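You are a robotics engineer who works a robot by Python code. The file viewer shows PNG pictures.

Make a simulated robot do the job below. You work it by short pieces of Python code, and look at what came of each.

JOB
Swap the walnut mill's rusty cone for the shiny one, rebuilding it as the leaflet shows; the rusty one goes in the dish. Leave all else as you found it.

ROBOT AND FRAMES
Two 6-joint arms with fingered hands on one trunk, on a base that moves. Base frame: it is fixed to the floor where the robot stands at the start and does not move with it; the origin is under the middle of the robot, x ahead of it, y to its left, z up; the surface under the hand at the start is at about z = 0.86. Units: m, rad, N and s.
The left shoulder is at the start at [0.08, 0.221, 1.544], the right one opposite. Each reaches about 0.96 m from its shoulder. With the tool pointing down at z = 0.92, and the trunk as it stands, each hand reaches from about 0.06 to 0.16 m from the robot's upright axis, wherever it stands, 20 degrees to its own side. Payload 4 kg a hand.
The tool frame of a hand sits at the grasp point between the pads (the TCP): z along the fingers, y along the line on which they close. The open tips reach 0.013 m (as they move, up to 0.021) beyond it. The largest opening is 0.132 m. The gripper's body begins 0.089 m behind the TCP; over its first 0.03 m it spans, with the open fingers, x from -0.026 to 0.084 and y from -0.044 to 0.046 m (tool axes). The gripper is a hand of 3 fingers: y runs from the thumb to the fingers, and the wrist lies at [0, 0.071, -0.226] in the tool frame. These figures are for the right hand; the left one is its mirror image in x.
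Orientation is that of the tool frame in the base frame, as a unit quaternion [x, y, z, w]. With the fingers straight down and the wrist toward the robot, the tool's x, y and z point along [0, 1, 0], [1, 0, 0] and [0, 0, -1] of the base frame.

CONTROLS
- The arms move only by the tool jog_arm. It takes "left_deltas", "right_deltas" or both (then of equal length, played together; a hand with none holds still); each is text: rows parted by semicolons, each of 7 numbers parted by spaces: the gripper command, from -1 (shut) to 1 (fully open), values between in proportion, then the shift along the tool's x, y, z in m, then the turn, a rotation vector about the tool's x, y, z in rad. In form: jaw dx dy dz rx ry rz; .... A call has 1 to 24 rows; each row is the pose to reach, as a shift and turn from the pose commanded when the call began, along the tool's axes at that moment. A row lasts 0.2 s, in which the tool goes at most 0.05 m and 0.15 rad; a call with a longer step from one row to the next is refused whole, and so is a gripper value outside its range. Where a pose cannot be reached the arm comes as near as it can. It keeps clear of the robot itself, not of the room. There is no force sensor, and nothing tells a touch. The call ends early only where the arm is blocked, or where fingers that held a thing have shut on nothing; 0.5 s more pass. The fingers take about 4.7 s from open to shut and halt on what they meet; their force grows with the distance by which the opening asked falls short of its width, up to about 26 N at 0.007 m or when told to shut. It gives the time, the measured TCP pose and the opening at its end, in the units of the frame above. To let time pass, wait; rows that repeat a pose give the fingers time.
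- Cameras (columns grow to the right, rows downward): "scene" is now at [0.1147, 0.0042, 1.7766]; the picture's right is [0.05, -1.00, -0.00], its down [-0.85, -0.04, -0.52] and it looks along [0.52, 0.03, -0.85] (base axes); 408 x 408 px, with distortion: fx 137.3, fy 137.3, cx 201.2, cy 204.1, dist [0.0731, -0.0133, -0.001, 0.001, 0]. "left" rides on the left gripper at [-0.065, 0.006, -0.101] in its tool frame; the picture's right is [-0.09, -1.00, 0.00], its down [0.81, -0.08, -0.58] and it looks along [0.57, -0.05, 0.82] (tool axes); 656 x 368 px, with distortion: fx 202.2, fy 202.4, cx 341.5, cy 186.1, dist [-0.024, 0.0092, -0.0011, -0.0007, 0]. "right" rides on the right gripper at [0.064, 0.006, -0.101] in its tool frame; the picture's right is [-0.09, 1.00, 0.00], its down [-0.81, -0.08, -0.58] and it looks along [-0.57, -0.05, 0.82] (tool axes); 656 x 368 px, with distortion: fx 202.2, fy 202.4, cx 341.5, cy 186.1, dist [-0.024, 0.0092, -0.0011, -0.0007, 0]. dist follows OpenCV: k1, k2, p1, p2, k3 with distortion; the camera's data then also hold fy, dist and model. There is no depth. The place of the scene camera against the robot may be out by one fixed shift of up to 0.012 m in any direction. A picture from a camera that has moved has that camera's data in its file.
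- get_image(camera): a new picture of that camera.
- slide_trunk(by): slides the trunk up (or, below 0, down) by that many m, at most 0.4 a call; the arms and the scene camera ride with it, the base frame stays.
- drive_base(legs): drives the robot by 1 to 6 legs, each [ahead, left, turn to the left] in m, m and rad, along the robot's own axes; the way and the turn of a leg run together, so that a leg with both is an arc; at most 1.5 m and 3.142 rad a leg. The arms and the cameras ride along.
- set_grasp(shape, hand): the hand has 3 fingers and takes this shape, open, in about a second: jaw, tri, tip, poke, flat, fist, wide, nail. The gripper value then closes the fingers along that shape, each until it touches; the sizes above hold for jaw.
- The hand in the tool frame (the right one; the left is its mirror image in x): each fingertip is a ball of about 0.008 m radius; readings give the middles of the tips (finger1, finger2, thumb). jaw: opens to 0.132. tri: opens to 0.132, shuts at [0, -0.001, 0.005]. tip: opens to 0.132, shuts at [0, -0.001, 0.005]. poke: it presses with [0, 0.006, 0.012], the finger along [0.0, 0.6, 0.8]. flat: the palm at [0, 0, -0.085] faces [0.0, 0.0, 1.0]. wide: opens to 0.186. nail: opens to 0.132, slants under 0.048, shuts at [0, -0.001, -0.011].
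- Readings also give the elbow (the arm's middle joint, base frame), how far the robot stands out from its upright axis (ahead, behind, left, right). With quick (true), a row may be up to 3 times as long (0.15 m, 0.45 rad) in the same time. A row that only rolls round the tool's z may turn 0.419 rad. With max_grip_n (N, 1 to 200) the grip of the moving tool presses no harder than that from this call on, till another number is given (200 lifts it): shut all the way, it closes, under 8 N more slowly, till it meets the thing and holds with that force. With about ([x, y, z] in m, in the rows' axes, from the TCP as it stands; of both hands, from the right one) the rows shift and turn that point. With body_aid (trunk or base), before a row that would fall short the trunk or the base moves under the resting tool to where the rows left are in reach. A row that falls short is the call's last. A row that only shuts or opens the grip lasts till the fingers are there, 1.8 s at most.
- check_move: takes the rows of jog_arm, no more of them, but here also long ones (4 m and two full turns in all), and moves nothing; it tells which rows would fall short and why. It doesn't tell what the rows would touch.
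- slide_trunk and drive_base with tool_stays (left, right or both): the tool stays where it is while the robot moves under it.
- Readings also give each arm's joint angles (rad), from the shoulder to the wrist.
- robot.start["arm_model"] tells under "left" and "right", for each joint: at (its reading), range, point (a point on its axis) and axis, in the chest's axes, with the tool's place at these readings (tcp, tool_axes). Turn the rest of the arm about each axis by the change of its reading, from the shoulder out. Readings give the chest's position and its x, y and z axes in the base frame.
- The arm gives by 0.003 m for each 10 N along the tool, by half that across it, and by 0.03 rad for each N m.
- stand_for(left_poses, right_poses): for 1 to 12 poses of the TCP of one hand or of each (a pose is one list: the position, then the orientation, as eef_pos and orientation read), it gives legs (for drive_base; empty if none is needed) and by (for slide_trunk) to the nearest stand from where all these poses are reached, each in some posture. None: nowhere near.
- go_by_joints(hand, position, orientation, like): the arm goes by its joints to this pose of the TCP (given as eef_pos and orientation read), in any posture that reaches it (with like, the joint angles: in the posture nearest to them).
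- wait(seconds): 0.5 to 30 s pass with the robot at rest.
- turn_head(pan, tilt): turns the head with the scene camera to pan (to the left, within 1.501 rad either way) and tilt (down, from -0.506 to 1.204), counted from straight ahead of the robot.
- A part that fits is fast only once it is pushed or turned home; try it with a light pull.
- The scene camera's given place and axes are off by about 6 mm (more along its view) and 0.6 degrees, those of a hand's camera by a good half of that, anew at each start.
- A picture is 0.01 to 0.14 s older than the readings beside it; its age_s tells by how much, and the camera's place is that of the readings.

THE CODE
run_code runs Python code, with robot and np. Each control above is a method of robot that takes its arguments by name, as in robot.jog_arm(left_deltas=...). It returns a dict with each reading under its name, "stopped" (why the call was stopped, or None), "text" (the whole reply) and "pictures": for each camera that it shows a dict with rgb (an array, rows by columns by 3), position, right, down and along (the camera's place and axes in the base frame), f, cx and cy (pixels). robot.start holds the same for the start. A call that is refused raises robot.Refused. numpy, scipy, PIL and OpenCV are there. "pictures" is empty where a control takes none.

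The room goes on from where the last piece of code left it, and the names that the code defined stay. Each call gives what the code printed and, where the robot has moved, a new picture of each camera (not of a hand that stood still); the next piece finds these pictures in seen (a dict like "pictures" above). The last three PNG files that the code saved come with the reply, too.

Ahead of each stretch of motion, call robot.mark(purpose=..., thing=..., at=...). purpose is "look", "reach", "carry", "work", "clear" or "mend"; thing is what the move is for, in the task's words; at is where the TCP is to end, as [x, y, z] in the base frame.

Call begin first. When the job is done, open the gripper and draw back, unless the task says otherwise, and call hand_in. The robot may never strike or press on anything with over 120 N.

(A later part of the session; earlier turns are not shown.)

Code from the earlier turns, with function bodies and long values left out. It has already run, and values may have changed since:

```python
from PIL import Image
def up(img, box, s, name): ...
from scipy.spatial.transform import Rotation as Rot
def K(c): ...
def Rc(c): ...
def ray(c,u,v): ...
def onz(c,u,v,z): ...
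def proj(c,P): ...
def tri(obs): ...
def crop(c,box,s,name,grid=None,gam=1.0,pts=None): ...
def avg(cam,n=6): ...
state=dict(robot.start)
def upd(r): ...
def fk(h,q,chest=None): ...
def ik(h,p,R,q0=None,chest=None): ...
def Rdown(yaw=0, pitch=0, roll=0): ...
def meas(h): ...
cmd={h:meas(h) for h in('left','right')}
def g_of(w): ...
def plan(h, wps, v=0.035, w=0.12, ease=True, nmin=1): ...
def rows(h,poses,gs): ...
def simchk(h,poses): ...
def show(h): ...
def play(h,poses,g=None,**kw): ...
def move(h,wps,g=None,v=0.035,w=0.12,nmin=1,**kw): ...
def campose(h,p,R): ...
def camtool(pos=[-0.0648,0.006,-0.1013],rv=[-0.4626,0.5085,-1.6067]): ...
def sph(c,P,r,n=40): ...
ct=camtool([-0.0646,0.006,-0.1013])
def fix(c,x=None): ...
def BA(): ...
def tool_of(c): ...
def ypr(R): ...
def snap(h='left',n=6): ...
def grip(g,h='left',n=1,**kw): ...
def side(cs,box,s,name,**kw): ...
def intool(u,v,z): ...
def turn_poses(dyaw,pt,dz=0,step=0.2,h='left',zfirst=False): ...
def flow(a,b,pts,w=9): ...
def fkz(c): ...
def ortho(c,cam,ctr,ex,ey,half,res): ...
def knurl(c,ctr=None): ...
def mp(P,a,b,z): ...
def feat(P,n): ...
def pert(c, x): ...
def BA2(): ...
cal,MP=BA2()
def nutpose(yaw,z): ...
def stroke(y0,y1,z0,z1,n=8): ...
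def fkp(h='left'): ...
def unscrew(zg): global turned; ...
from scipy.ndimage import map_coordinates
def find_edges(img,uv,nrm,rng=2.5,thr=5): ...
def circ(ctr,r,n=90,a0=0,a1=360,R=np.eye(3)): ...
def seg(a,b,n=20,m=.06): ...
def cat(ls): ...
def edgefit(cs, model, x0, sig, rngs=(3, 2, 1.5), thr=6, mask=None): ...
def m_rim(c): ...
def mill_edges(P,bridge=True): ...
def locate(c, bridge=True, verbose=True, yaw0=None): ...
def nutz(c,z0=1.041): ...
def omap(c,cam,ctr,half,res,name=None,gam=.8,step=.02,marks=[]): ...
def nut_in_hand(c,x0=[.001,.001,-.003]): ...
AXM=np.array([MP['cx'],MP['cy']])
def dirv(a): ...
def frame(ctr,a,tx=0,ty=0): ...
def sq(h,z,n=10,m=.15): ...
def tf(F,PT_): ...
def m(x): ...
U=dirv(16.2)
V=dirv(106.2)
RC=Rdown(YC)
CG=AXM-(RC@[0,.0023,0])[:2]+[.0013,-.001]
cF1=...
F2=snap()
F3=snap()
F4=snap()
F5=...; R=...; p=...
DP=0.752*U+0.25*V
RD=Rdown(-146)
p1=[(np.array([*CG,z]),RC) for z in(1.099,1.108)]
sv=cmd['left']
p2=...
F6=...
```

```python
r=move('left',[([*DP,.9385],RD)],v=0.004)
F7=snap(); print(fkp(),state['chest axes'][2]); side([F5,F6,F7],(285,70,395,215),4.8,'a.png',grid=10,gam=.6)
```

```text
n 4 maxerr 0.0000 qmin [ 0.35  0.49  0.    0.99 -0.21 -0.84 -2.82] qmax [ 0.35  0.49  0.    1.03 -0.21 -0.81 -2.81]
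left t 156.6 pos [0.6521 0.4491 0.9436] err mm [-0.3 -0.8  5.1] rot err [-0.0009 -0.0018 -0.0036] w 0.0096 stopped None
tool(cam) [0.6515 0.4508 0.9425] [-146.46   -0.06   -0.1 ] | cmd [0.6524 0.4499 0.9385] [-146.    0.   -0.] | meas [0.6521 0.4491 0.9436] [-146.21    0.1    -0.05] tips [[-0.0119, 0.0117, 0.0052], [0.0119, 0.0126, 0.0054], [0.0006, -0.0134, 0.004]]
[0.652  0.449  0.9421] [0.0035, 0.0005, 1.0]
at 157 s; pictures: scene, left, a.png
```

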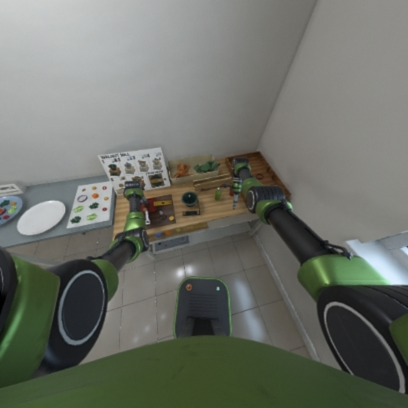

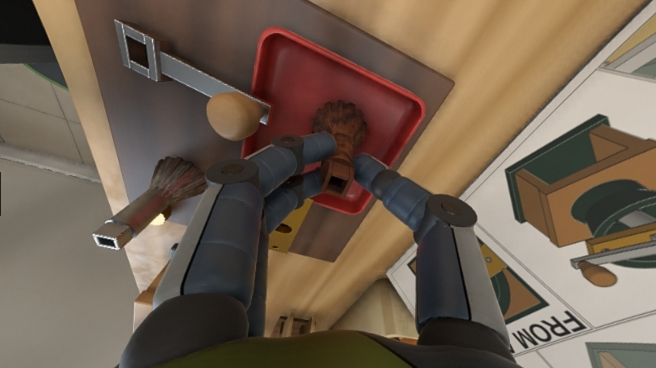

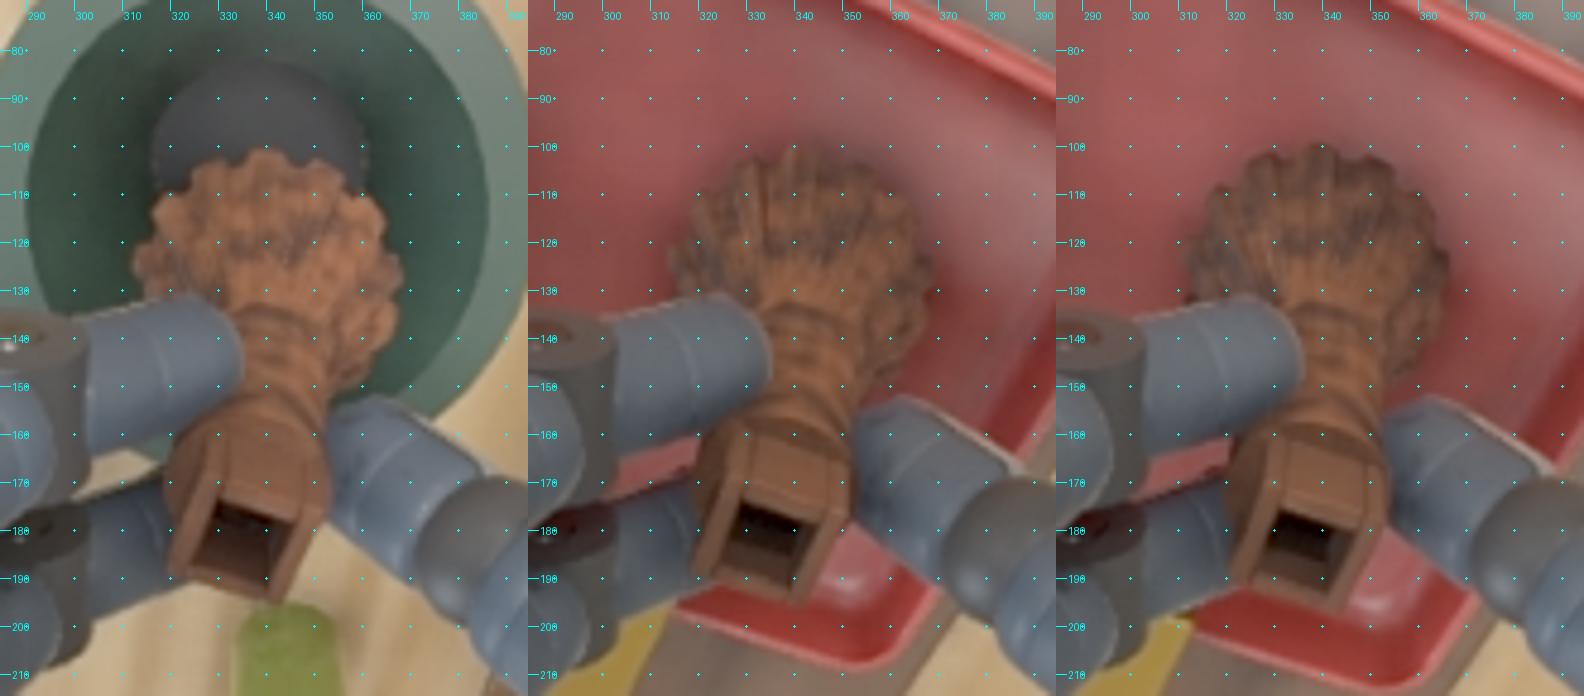

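```python
robot.mark(purpose='clear',thing='rusty cone',at=[*DP,0.99])
r=play('left',[(np.array([*DP,.9405]),RD)]*3,g_of(.034))
RS=Rdown(-150); SC=np.array([MP['ctx'],MP['cty']]); SG=SC-(RS@[0.0003,.0023,0])[:2]+[.0008,-.0003]
if state['left_grip_width']<.028: r=grip(g_of(.034))
robot.mark(purpose='reach',thing='shiny cone',at=[*SG,0.937])
r=move('left',[([*DP,.985],RD),([DP[0]-.02,DP[1]-.03,1.003],RD),([SG[0]+.012,SG[1]+.018,1.0],RS),([*SG,.985],RS),([*SG,.965],RS)],v=0.025)
G1=snap(); crop(G1,(100,0,600,340),3,'b.png',gam=.8)
pts=np.vstack([proj(fix(G1),circ([*SC,z],r,36)[0]) for z,r in((.8725,.0235),(.944,.010))]+[proj(fix(G1),[[*SC,.956]])])
crop(G1,(290,80,390,180),11,'a.png',grid=10,gam=.7,pts=pts)
```

```text
left t 158.8 pos [0.6503 0.4492 0.9418] err mm [-2.1 -0.7  1.3] rot err [-0.0018  0.0009 -0.0036] w 0.0337 stopped None
n 11 maxerr 0.0000 qmin [ 0.13  0.11  0.    1.06 -0.28 -1.16 -2.85] qmax [ 0.35  0.48  0.    1.68 -0.19 -0.87 -2.7 ]
left t 162.0 pos [0.5588 0.3081 0.9674] err mm [-0.7 -1.5  2.4] rot err [-0.0069  0.004   0.0044] w 0.034 stopped None
tool(cam) [0.5591 0.3084 0.9673] [-149.94   -0.22   -0.33] | cmd [0.5595 0.3096 0.965 ] [-150.    0.   -0.] | meas [0.5588 0.3081 0.9674] [-149.75   -0.23   -0.4 ] tips [[-0.0125, 0.0251, 0.0045], [0.0117, 0.0246, 0.0054], [0.0002, -0.0258, 0.0047]]
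at 162 s; pictures: scene, left, b.png, a.png
```

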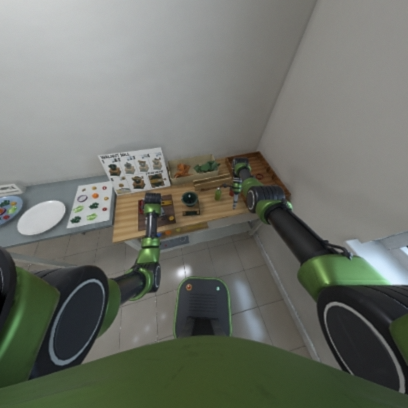

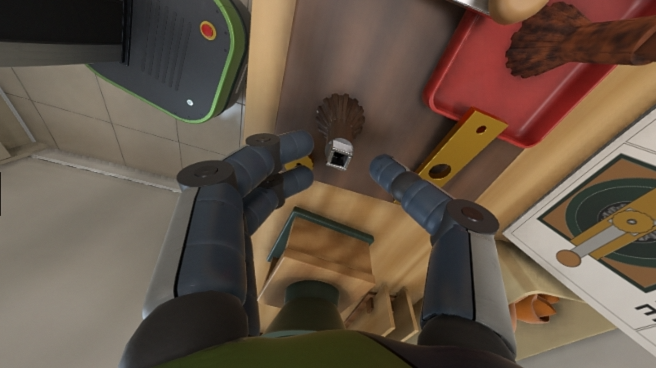

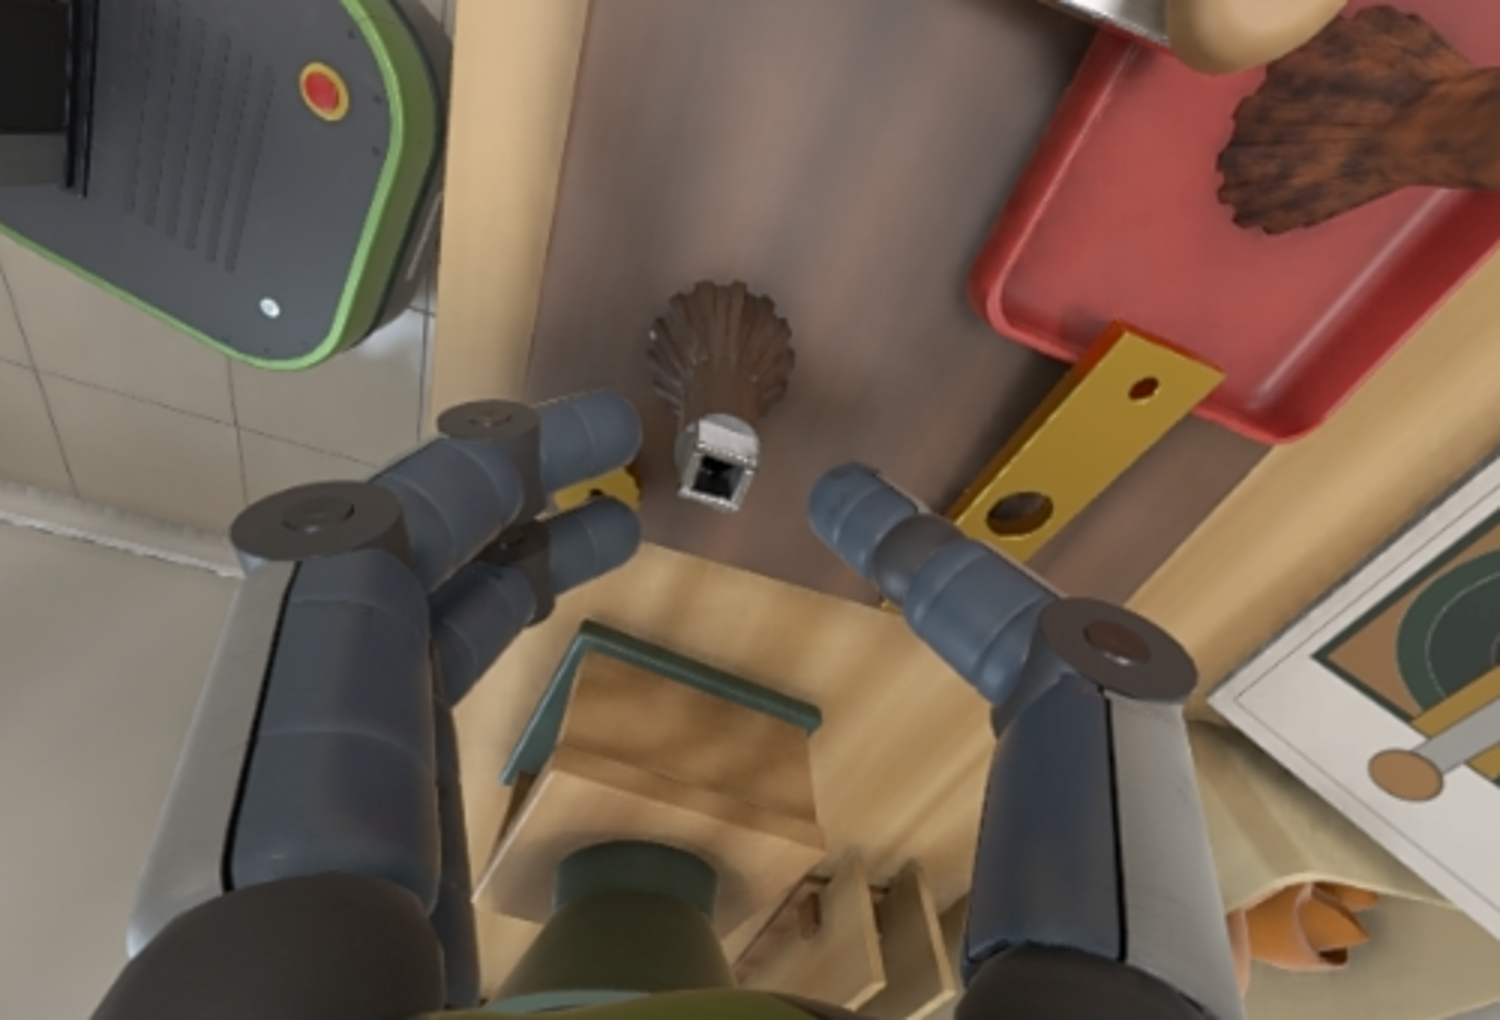

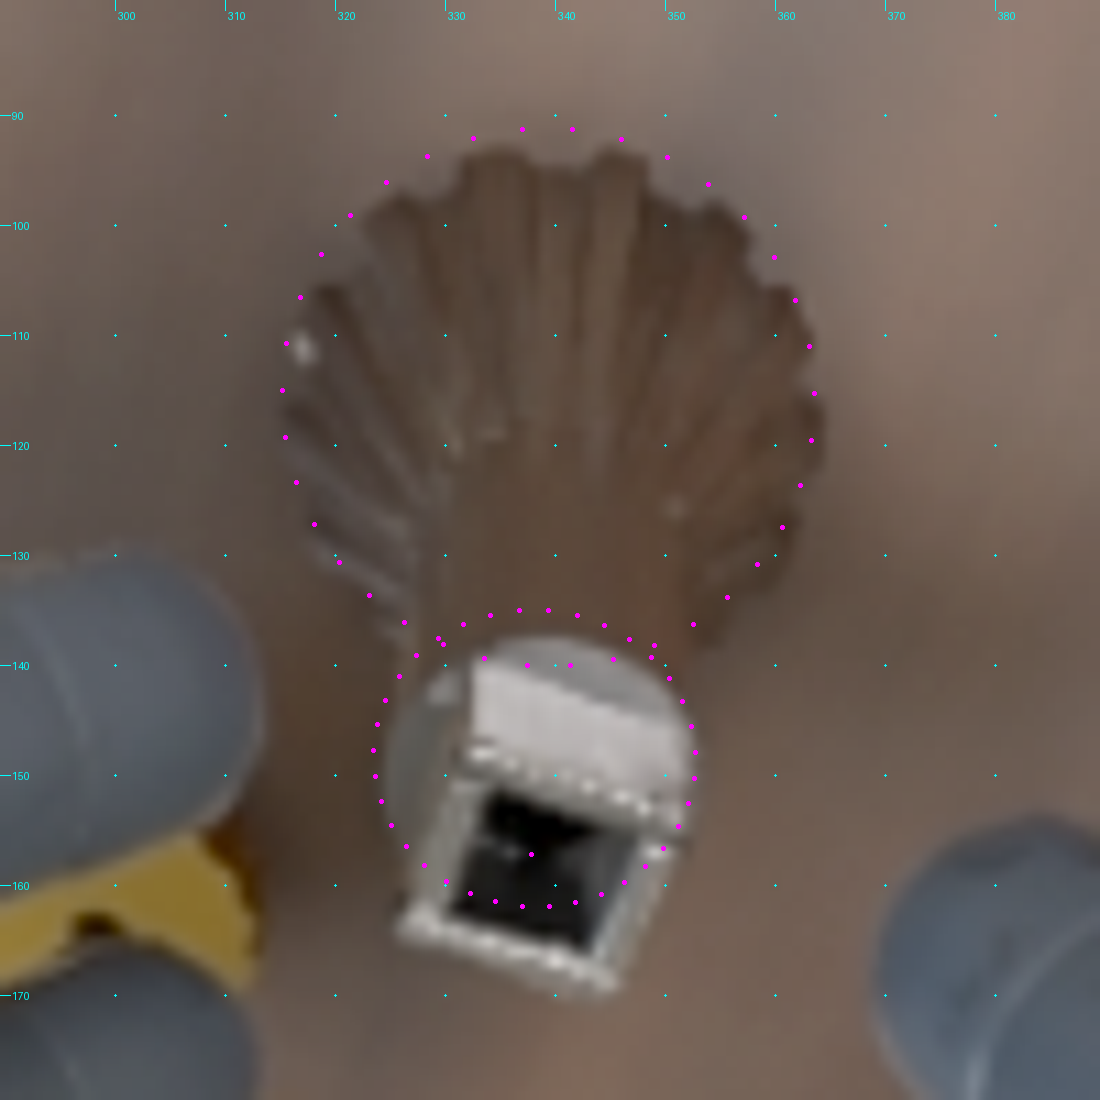

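```python
cG1=fix(G1); ctop=onz(cG1,338.4,159,.956); print(ctop)
off=cmd['left'][0]-G1['tool'][0]
RS=Rdown(-150,3); SGp=np.array([ctop[0],ctop[1],.933])-RS@[0.0003,.0022,.0045]+[off[0],off[1],-.002]; print(SGp)
r=move('left',[(SGp,RS)],v=0.01)
G2=snap(); side([F2,G2],(285,70,395,215),6.5,'a.png',grid=10,gam=.7)
p,R=G2['tool']; print(proj(fix(G2),[ctop]))
```

```text
[0.5579 0.3076 0.956 ]
[0.5602 0.3103 0.9354]
n 4 maxerr 0.0000 qmin [ 0.13  0.11  0.    1.5  -0.28 -1.08 -2.7 ] qmax [ 0.14  0.14  0.    1.6  -0.26 -1.05 -2.69]
left t 163.4 pos [0.5591 0.3094 0.9372] err mm [-1.1 -0.9  1.8] rot err [ 0.0011 -0.0008  0.0017] w 0.034 stopped None
tool(cam) [0.5602 0.3118 0.9373] [-149.97   -2.64   -1.46] | cmd [0.5602 0.3103 0.9354] [-150.    -2.6   -1.5] | meas [0.5591 0.3094 0.9372] [-149.9    -2.55   -1.44] tips [[-0.0125, 0.0251, 0.0045], [0.0117, 0.0246, 0.0054], [0.0002, -0.0258, 0.0047]]
[[330.3697 189.0674]]
at 163 s; pictures: scene, left, a.png
```

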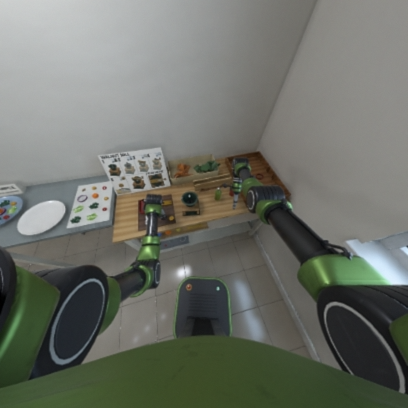

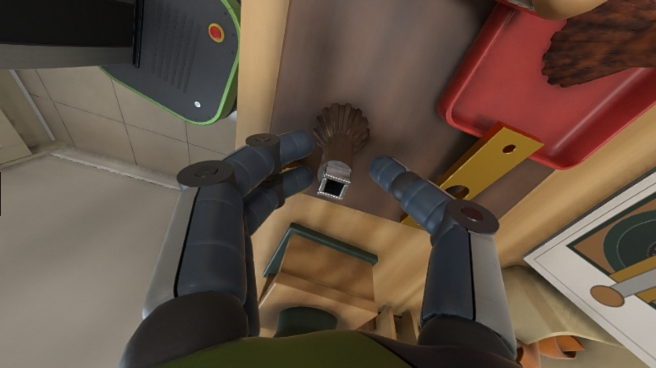

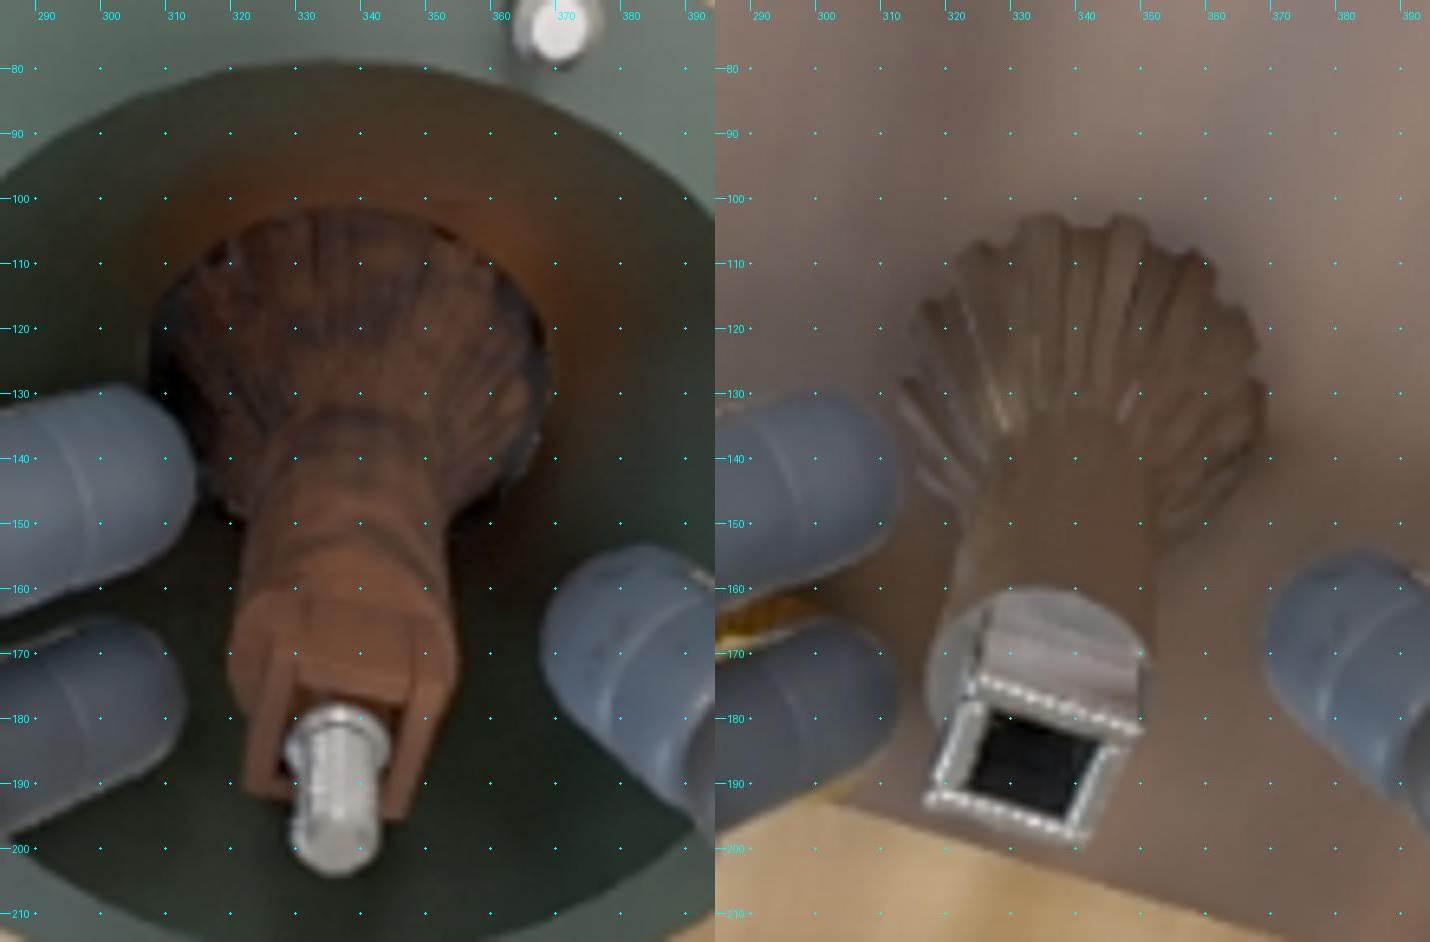

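```python
SGp=SGp+RS@[.0005,.0006,0]
r=play('left',[(SGp,RS)],g_of(.026),max_grip_n=14)
r=grip(-1)
G3=snap()
RI_=Rdown(-161,3); tip=np.array([*AXM,1.037])
base_t=np.array([.0005,.0022-.0032,.0648])
hov=tip+[0,0,.007]-RI_@base_t+[.0017,-.0018,-.0015]
robot.mark(purpose='carry',thing='shiny cone',at=[hov[0],hov[1],1.007])
if 0.006<state['left_grip_width']<.014:
    r=move('left',[(SGp+[0,0,.03],RS),([.565,.29,1.07],Rdown(-152,3)),([.625,.17,1.125],Rdown(-159,3)),(hov+[0,0,.012],RI_),(hov,RI_)],v=0.022)
    G4=snap(); cG4,_=locate(G4,False)
    side([G3,G4,F5],(285,50,395,215),4.9,'a.png',grid=10,gam=.6)
```

```text
left t 164.3 pos [0.5584 0.3096 0.9385] err mm [-1.6  0.   3.1] rot err [0.0021 0.0009 0.0016] w 0.0257 stopped None
left t 165.7 pos [0.5586 0.3087 0.9365] err mm [-1.4 -0.9  1.1] rot err [-0.0006  0.0002  0.0044] w 0.0118 stopped None
tool(cam) [0.5596 0.3106 0.9366] [-149.89   -2.72   -1.5 ] | cmd [0.56   0.3096 0.9354] [-150.    -2.6   -1.5] | meas [0.5586 0.3087 0.9365] [-149.75   -2.6    -1.54] tips [[-0.0124, 0.0126, 0.0055], [0.0123, 0.0133, 0.0044], [0.0001, -0.0129, 0.0032]]
n 17 maxerr 0.0000 qmin [-0.23  0.14  0.    1.54 -0.33 -1.53 -2.79] qmax [ 0.14  0.48  0.    1.84 -0.23 -1.08 -2.64]
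left t 169.7 pos [0.6507 0.1198 1.1091] err mm [-0.4  0.9  1.8] rot err [-0.0037 -0.0028 -0.0017] w 0.011 stopped None
tool(cam) [0.6495 0.12   1.1094] [-161.11   -2.66   -1.16] | cmd [0.6511 0.1189 1.1073] [-161.     -2.84   -0.98] | meas [0.6507 0.1198 1.1091] [-161.11   -2.68   -1.19] tips [[-0.0124, 0.0126, 0.0055], [0.0123, 0.0133, 0.0044], [-0.0003, -0.0116, 0.003]]
located [0.65   0.1214 1.1092] [-161.12   -2.72   -1.42] mill yaw 6.72 res 0.09 e [ 0.0005  0.0014 -0.0002 -0.0046  0.001  -0.    ]
at 170 s; pictures: scene, left, a.png
```

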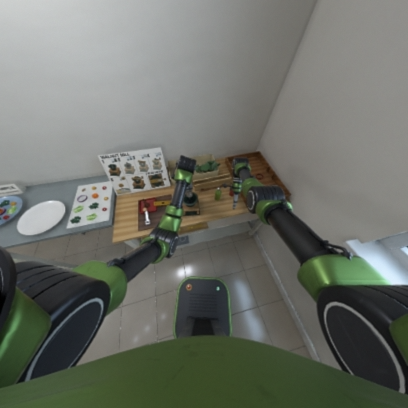

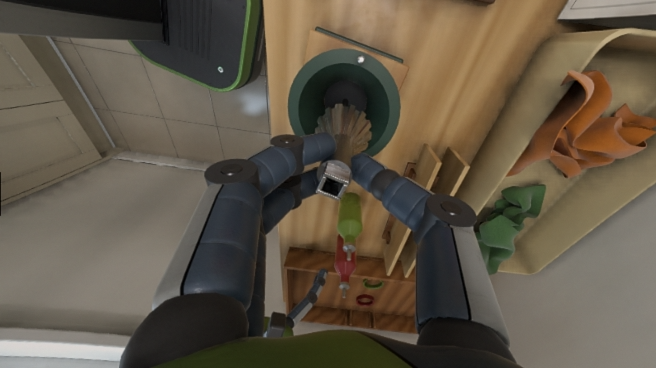

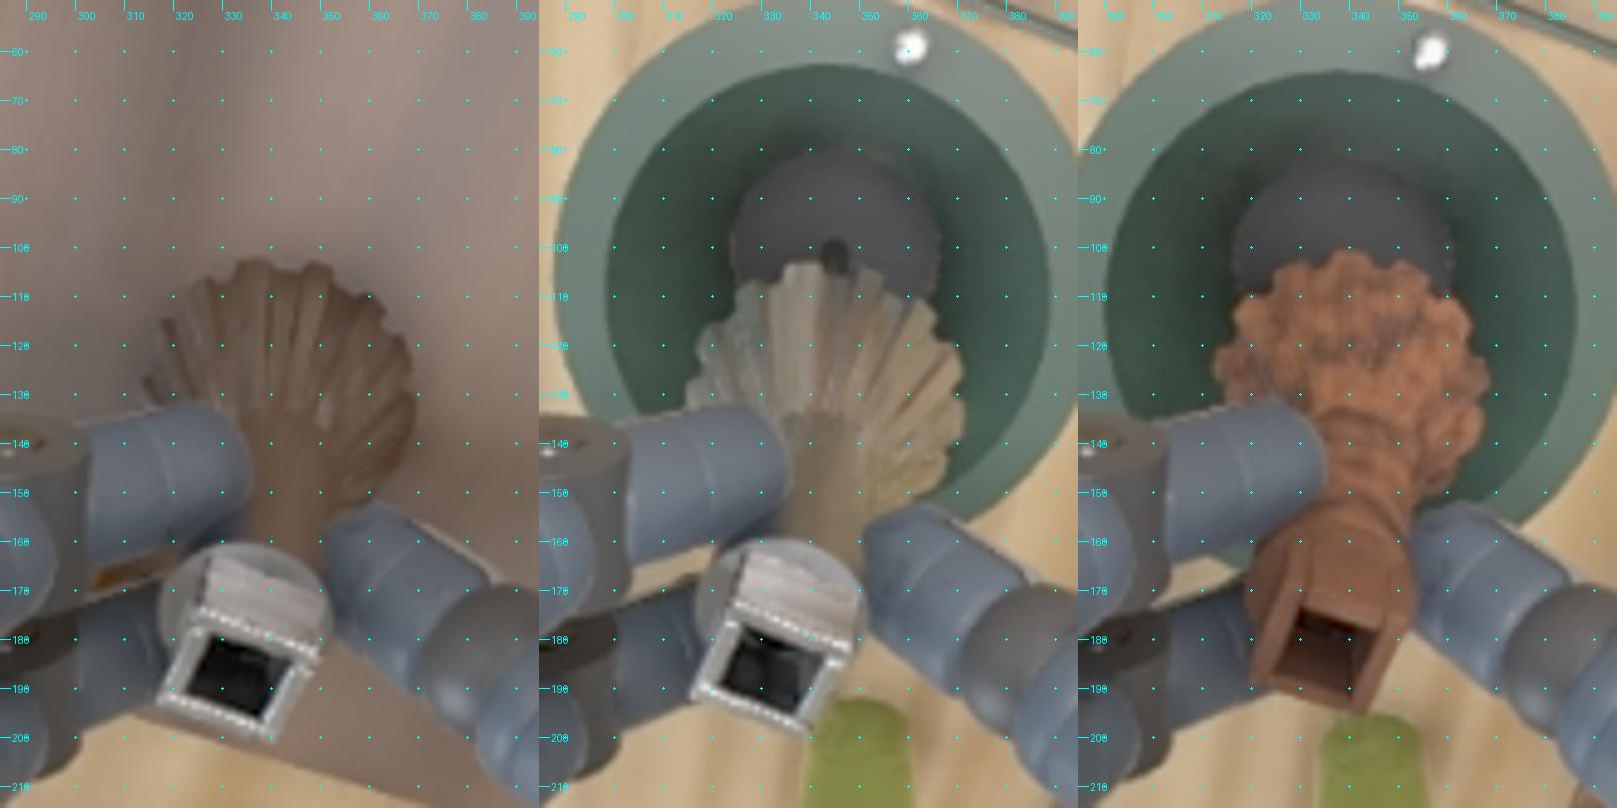

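```python
CH=.0835
def cone_frame(x):
    top=np.array(x[:3]); d=np.array([x[3]-x[0],x[4]-x[1],0]); d[2]=np.sqrt(CH**2-d@d); z=d/CH
    ax=np.cross([0,0,1],z); return top,Rot.from_rotvec(ax).as_matrix()@Rot.from_euler('z',x[5]).as_matrix()
def cone_edges(x):
    ph=np.degrees(x[6]); ls=sq(.0046,0,8)+[circ([0,0,.012],.010,30,90,270)]
    for k in range(14):
        a=ph+k*360/14
        if 65<(a+np.degrees(x[5]))%360<305: ls.append(circ([0,0,CH],x[7],5,a-4,a+6)) 
        else: ls.append(circ([0,0,9],5,5,a-4,a+6))
    return tf(cone_frame(x),cat(ls))
def cone_fit(c,x0):
    cam=fix(ct); x0=np.array(x0,float)
    # tooth phase from a ring profile
    t=np.radians(np.arange(110,270,1.)); b=cone_frame(x0); P=b[0]+(np.c_[.0227*np.cos(t),.0227*np.sin(t),0*t+CH])@b[1].T
    uv=proj(cam,P); v=map_coordinates(c['rgb'].astype(float)[...,0]-1.0*c['rgb'].astype(float)[...,2],[uv[:,1],uv[:,0]],order=1)
    v-=np.polyval(np.polyfit(t,v,3),t); x0[6]=np.angle((v*np.exp(14j*t)).sum())/14
    keep=[k for k in range(14) if 85<(np.degrees(x0[6]+x0[5])+k*360/14)%360<305]
    def m(x):
        ph=np.degrees(x[6]); ls=sq(.0046,0,8)+[circ([0,0,.012],.010,30,80,260)]+[circ([0,0,CH],x[7],5,ph+k*360/14-4,ph+k*360/14+6) for k in keep]
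        return [(cam,*tf(cone_frame(x),cat(ls)))]
    x,sd,res,uv=edgefit([c],m,x0,[.002,.002,.0004,.003,.003,.1,.03,.0002],(2.5,2,1.5),thr=4)
    print('cone',x,'res %.2f'%res); return x,uv[0]
g2,uv2=cone_fit(G2,[.001,.004,-.0185,.001,-.0005,.24,0,.0236])
g4,uv4=cone_fit(G4,[.001,.0045,-.0185,.002,-.0027,.3,0,.0236])
f5,uv5=cone_fit(F5,[.0,.003,-.019,.0,.0005,.28,0,.0236])
ims=[]
for c,uv in((G2,uv2),(G4,uv4),(F5,uv5)):
    crop(c,(305,90,380,205),7,'/tmp/_t.jpg',gam=.6,pts=uv); ims.append(np.array(Image.open('/tmp/_t.jpg')))
Image.fromarray(np.hstack(ims)).save('a.png')
def cone_world(x,pose):
    p,R=pose; t,Q=cone_frame(x); T=p+R@t; B=T+R@Q[:,2]*CH; e=R@Q[:,0]
    print('top',T,'base',B,'base-axis mm',((B[:2]-AXM)*1e3).round(2),'top-axis',((T[:2]-AXM)*1e3).round(2),'square dir %.1f'%np.degrees(np.arctan2(e[1],e[0]))); return T,B
cone_world(g2,G2['tool']); cone_world(f5,F5['loc']); T,B=cone_world(g4,G4['loc'])
```

```text
cone [ 0.0024  0.0038 -0.017   0.0021 -0.0008  0.2402 -0.018   0.0244] res 0.14
cone [ 0.0014  0.0045 -0.0178  0.0029 -0.0022  0.3146 -0.0681  0.0246] res 0.10
cone [-0.0002  0.0028 -0.0161  0.0018  0.0003  0.2748  0.1056  0.0244] res 0.13
top [0.5589 0.3083 0.9544] base [0.559  0.3086 0.8709] base-axis mm [-88.33 189.22] top-axis [-88.36 188.87] square dir -73.7
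top [0.6463 0.1207 1.1115] base [0.6495 0.119  1.028 ] base-axis mm [ 2.2  -0.37] top-axis [-1.04  1.3 ] square dir -86.9
top [0.647  0.119  1.1273] base [0.6499 0.1177 1.0439] base-axis mm [ 2.64 -1.69] top-axis [-0.29 -0.41] square dir -89.1
at 170 s; pictures: a.png
```

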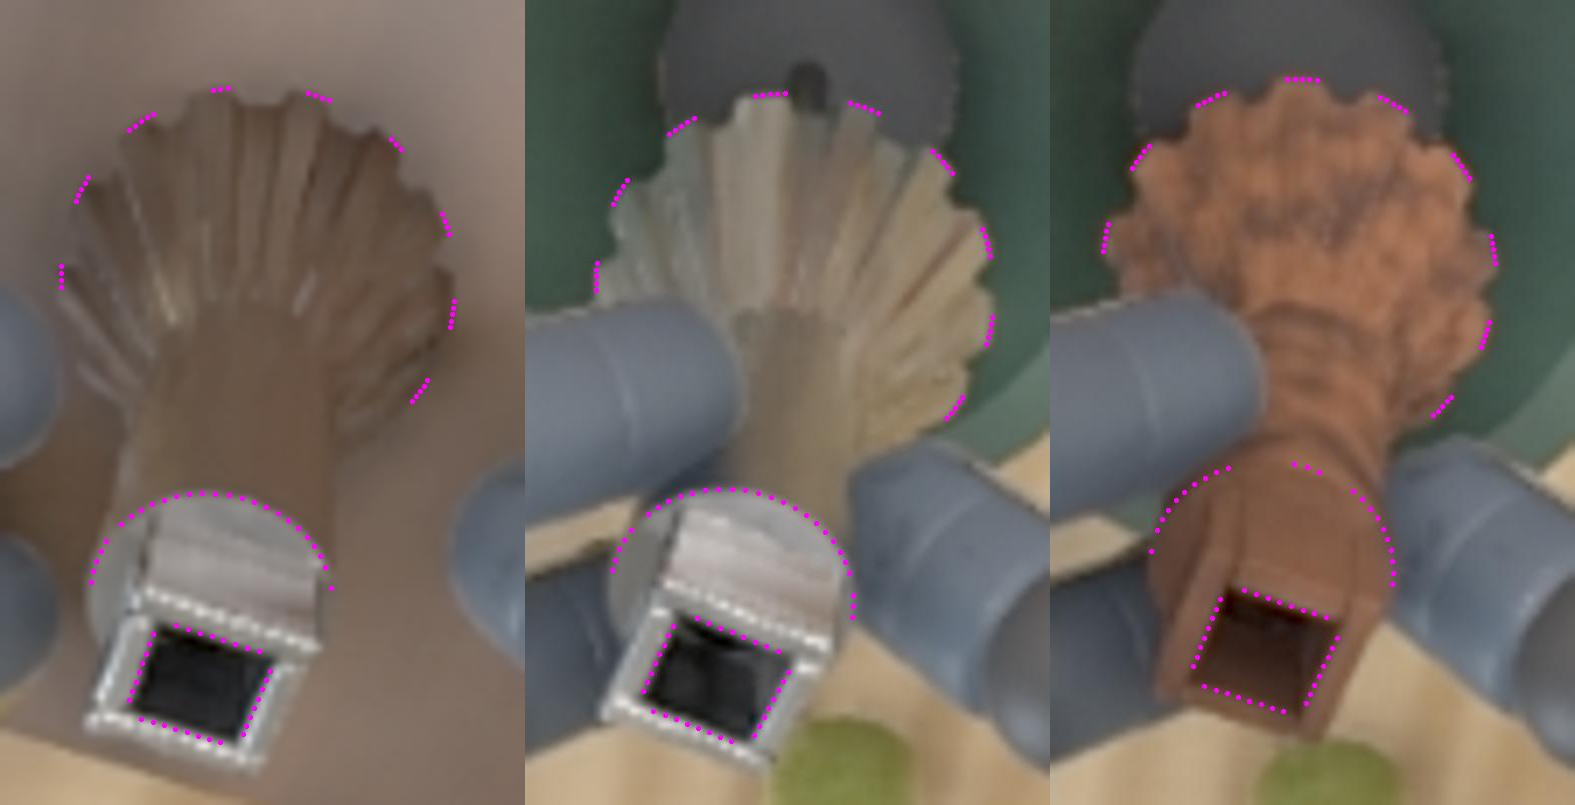

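```python
def apply(Q,src,dst,h='left'):
    # new command that moves the held point src to dst and turns the hand by Q
    p,R=cmd[h]; return (np.array(dst)+Q@(p-np.array(src)),Q@R)
def align_rot(d,dyaw):
    d=d/np.linalg.norm(d); ax=np.cross(d,[0,0,-1.]); return Rot.from_euler('z',dyaw,degrees=True).as_matrix()@Rot.from_rotvec(ax).as_matrix()
bias=G4['loc'][1][:,0]*.0008
Q=align_rot(B-T,5); tgt=apply(Q,B-bias,[*AXM,1.040]); print(tgt[0],ypr(tgt[1]))
r=move('left',[tgt],v=.003,w=.04)
G5=snap(); cG5,_=locate(G5,False); g5,uv=cone_fit(G5,[*g4[:2],-.0185,*g4[3:7],.0236]); T,B=cone_world(g5,G5['loc'])
crop(G5,(285,50,395,215),7,'a.png',gam=.6,pts=np.vstack([uv,proj(cG5,[[*AXM,z] for z in(.9425,1.037)])]))
```

```text
[0.651  0.1191 1.1033] [-155.9    -4.81   -0.52]
n 4 maxerr 0.0000 qmin [-0.24  0.47  0.    1.49 -0.38 -1.49 -2.62] qmax [-0.23  0.5   0.    1.53 -0.34 -1.45 -2.56]
left t 170.8 pos [0.6503 0.1181 1.1051] err mm [-0.7 -1.   1.8] rot err [ 0.0004 -0.0021  0.0024] w 0.0095 stopped None
tool(cam) [0.6496 0.1204 1.1052] [-155.92   -4.71   -0.52] | cmd [0.651  0.1191 1.1033] [-155.9    -4.81   -0.52] | meas [0.6503 0.1181 1.1051] [-155.76   -4.69   -0.51] tips [[-0.0122, 0.0112, 0.0045], [0.0123, 0.0133, 0.0044], [-0.0003, -0.0121, 0.0042]]
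located [0.6499 0.1209 1.1052] [-155.93   -4.67   -0.63] mill yaw 6.36 res 0.11 e [ 0.0003  0.0005  0.0001 -0.0019 -0.0008  0.    ]
cone [ 0.0017  0.0028 -0.0169  0.0033 -0.0001  0.3298 -0.1853  0.0245] res 0.12
top [0.6494 0.1184 1.1222] base [0.6459 0.1172 1.0388] base-axis mm [-1.41 -2.16] top-axis [ 2.13 -1.  ] square dir -84.8
at 171 s; pictures: scene, left, a.png
```

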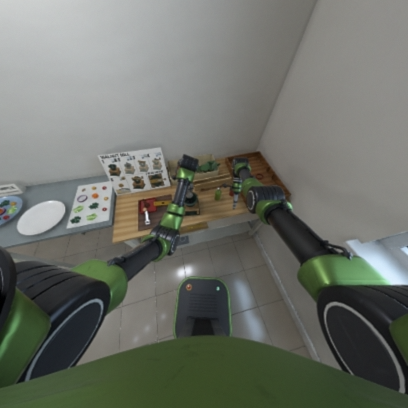

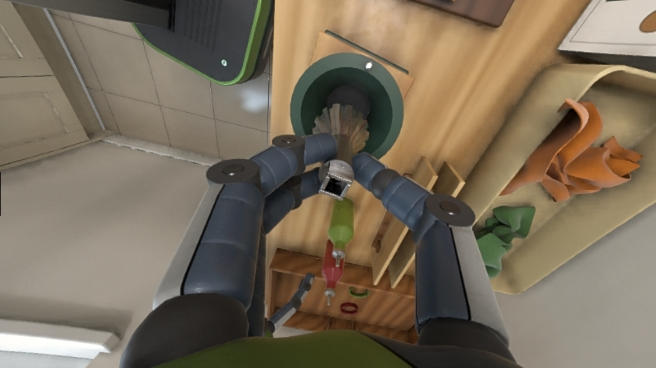

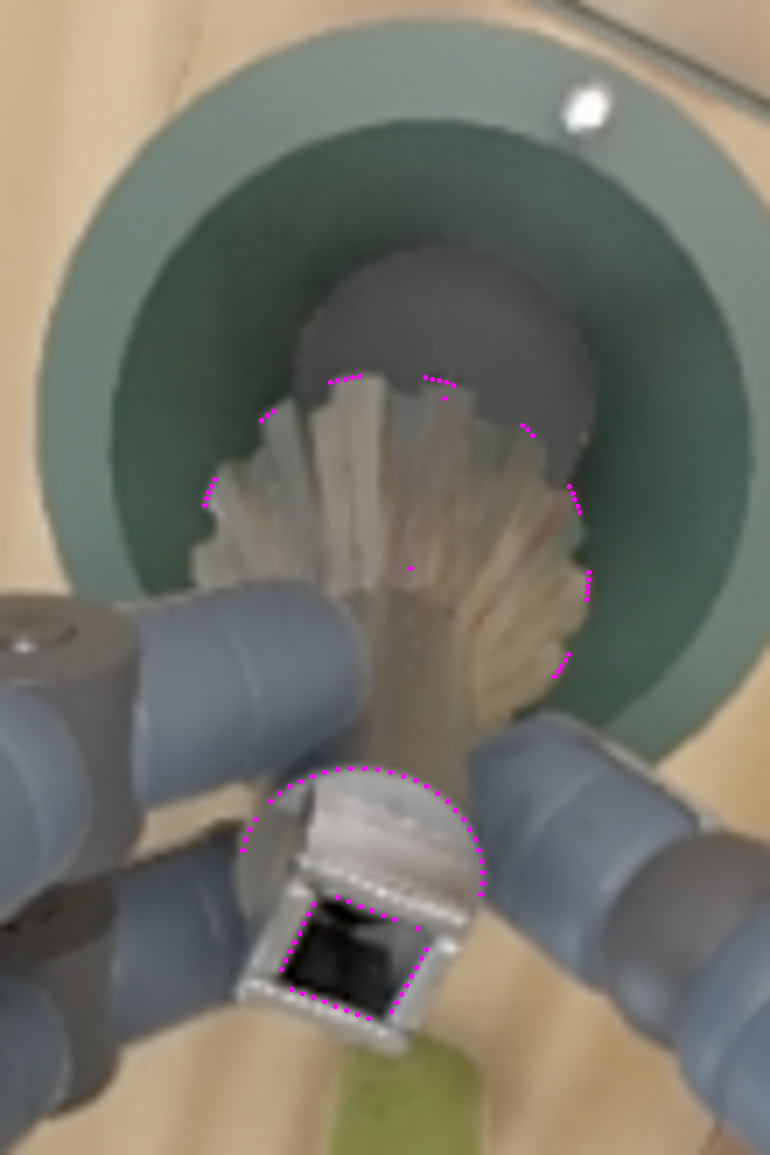

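```python
gm=.6*g5+.4*g4; T,B=cone_world(gm,G5['loc']); bias=G5['loc'][1][:,0]*.001
Q=align_rot(B-T,0); a=apply(Q,B-bias,[*AXM,B[2]]); print(a[0],ypr(a[1]))
poses=[a,a]+[(a[0]+[0,0,-d],a[1]) for d in(.002,.004,.006,.008)]
r=play('left',poses)
G6=snap(); cG6,_=locate(G6,False); g6,uv=cone_fit(G6,[*gm[:2],-.0185,*gm[3:7],.0236]); T,B=cone_world(g6,G6['loc']); print(state['chest axes'][2])
crop(G6,(285,50,395,215),7,'a.png',gam=.6,pts=np.vstack([uv,proj(cG6,[[*AXM,z] for z in(.9425,1.037)])]))
```

```text
top [0.6488 0.1182 1.1227] base [0.6466 0.1177 1.0392] base-axis mm [-0.65 -1.68] top-axis [ 1.48 -1.17] square dir -84.5
[0.6504 0.1195 1.1034] [-155.92   -3.36   -0.17]
left t 172.4 pos [0.6502 0.1181 1.097 ] err mm [-0.2 -1.4  1.6] rot err [-0.0032 -0.0021  0.0024] w 0.0095 stopped None
tool(cam) [0.6491 0.1198 1.0967] [-155.88   -3.25   -0.37] | cmd [0.6504 0.1195 1.0954] [-155.92   -3.36   -0.17] | meas [0.6502 0.1181 1.097 ] [-155.79   -3.24   -0.36] tips [[-0.0122, 0.0112, 0.0045], [0.0123, 0.0133, 0.0044], [-0.0003, -0.0121, 0.0042]]
located [0.6489 0.1215 1.0974] [-155.91   -3.27   -0.81] mill yaw 6.68 res 0.10 e [-0.0001  0.0017  0.0007 -0.0077  0.0003 -0.    ]
cone [ 0.0017  0.0027 -0.017   0.0031  0.0001  0.3003 -0.1864  0.0245] res 0.13
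top [0.6481 0.1191 1.1145] base [0.6463 0.1176 1.031 ] base-axis mm [-1.01 -1.78] top-axis [ 0.83 -0.29] square dir -83.1
[0.0039, -0.0001, 1.0]
at 172 s; pictures: scene, left, a.png
```

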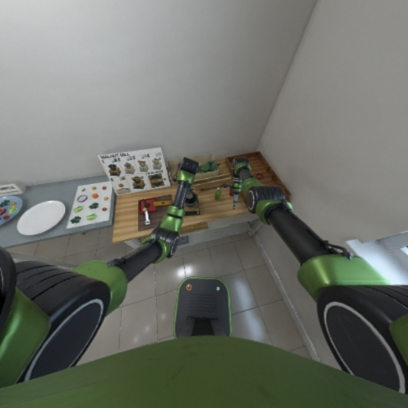

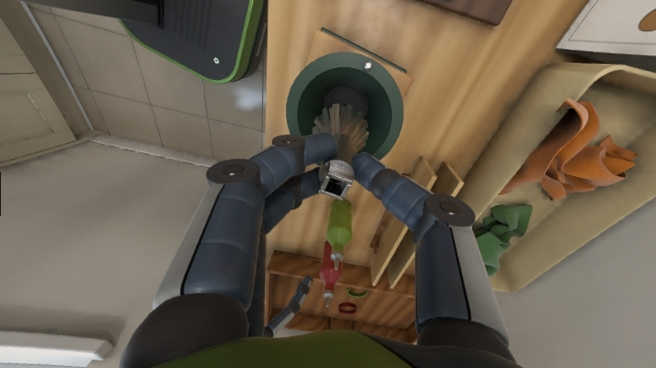

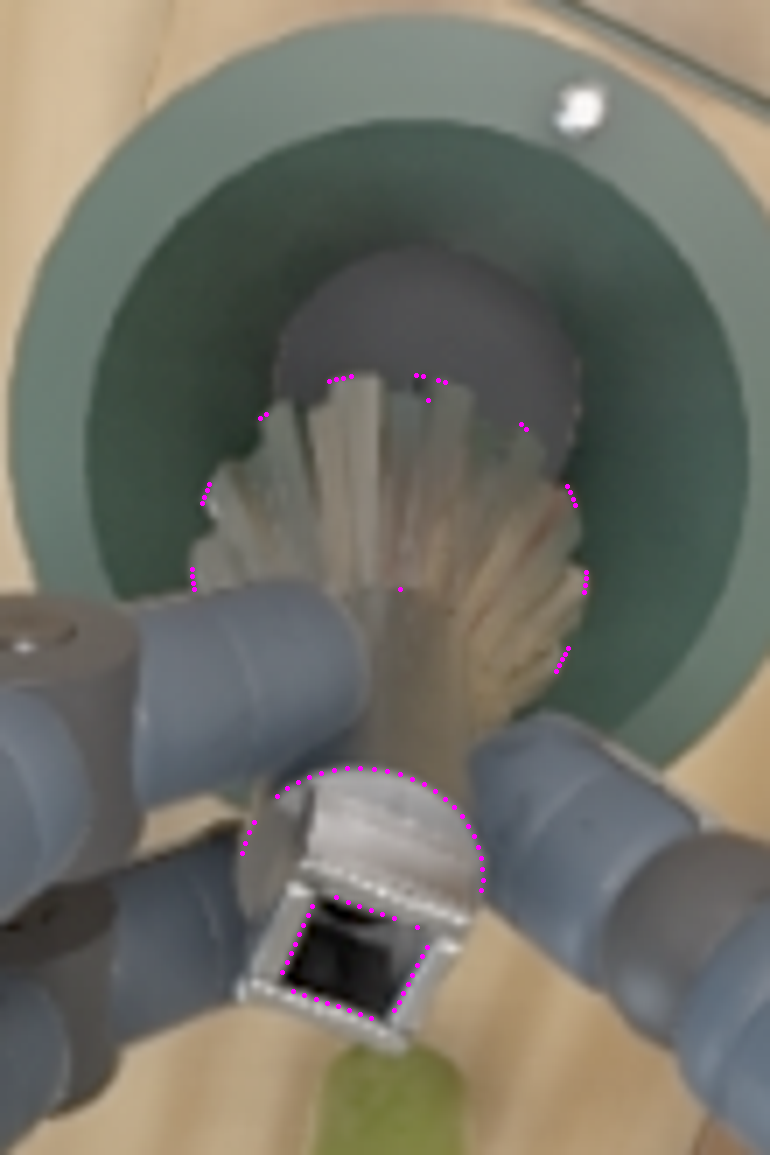

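```python
bias=G6['loc'][1][:,0]*.001
Q=align_rot(B-T,0); a=apply(Q,B-bias,[*AXM,B[2]]); print(a[0],ypr(a[1]))
r=play('left',[(a[0]+[0,0,-d],a[1]) for d in(.001,.003,.005,.007,.009,.011,.013)])
G7=snap(); cG7,_=locate(G7,False); g7,uv=cone_fit(G7,[*gm[:2],-.0185,*gm[3:7],.0236]); T,B=cone_world(g7,G7['loc']); print(state['chest axes'][2])
side([G6,G7],(285,50,395,215),6,'a.png',gam=.6)
```

```text
[0.6504 0.1192 1.0955] [-155.9    -2.1     0.85]
left t 174.2 pos [0.65   0.1186 1.0829] err mm [-0.4 -0.6  0.4] rot err [-0.0053  0.0002  0.0002] w 0.0102 stopped None
tool(cam) [0.6488 0.1187 1.0832] [-155.8    -2.      0.68] | cmd [0.6504 0.1192 1.0825] [-155.9    -2.1     0.85] | meas [0.65   0.1186 1.0829] [-155.9    -2.1     0.55] tips [[-0.0122, 0.0112, 0.0045], [0.0117, 0.0127, 0.0044], [-0.0003, -0.0121, 0.0042]]
located [0.6494 0.1224 1.0844] [-155.84   -1.95   -0.67] mill yaw 6.26 res 0.13 e [ 0.0006  0.0037  0.0012 -0.0235 -0.0008  0.    ]
cone [ 0.0019  0.0033 -0.0173  0.0024  0.0001  0.3286 -0.1939  0.0245] res 0.13
top [0.6477 0.1195 1.1018] base [0.648  0.1194 1.0183] base-axis mm [ 0.73 -0.05] top-axis [0.45 0.1 ] square dir -84.7
[0.004, -0.0002, 1.0]
at 174 s; pictures: scene, left, a.png
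```

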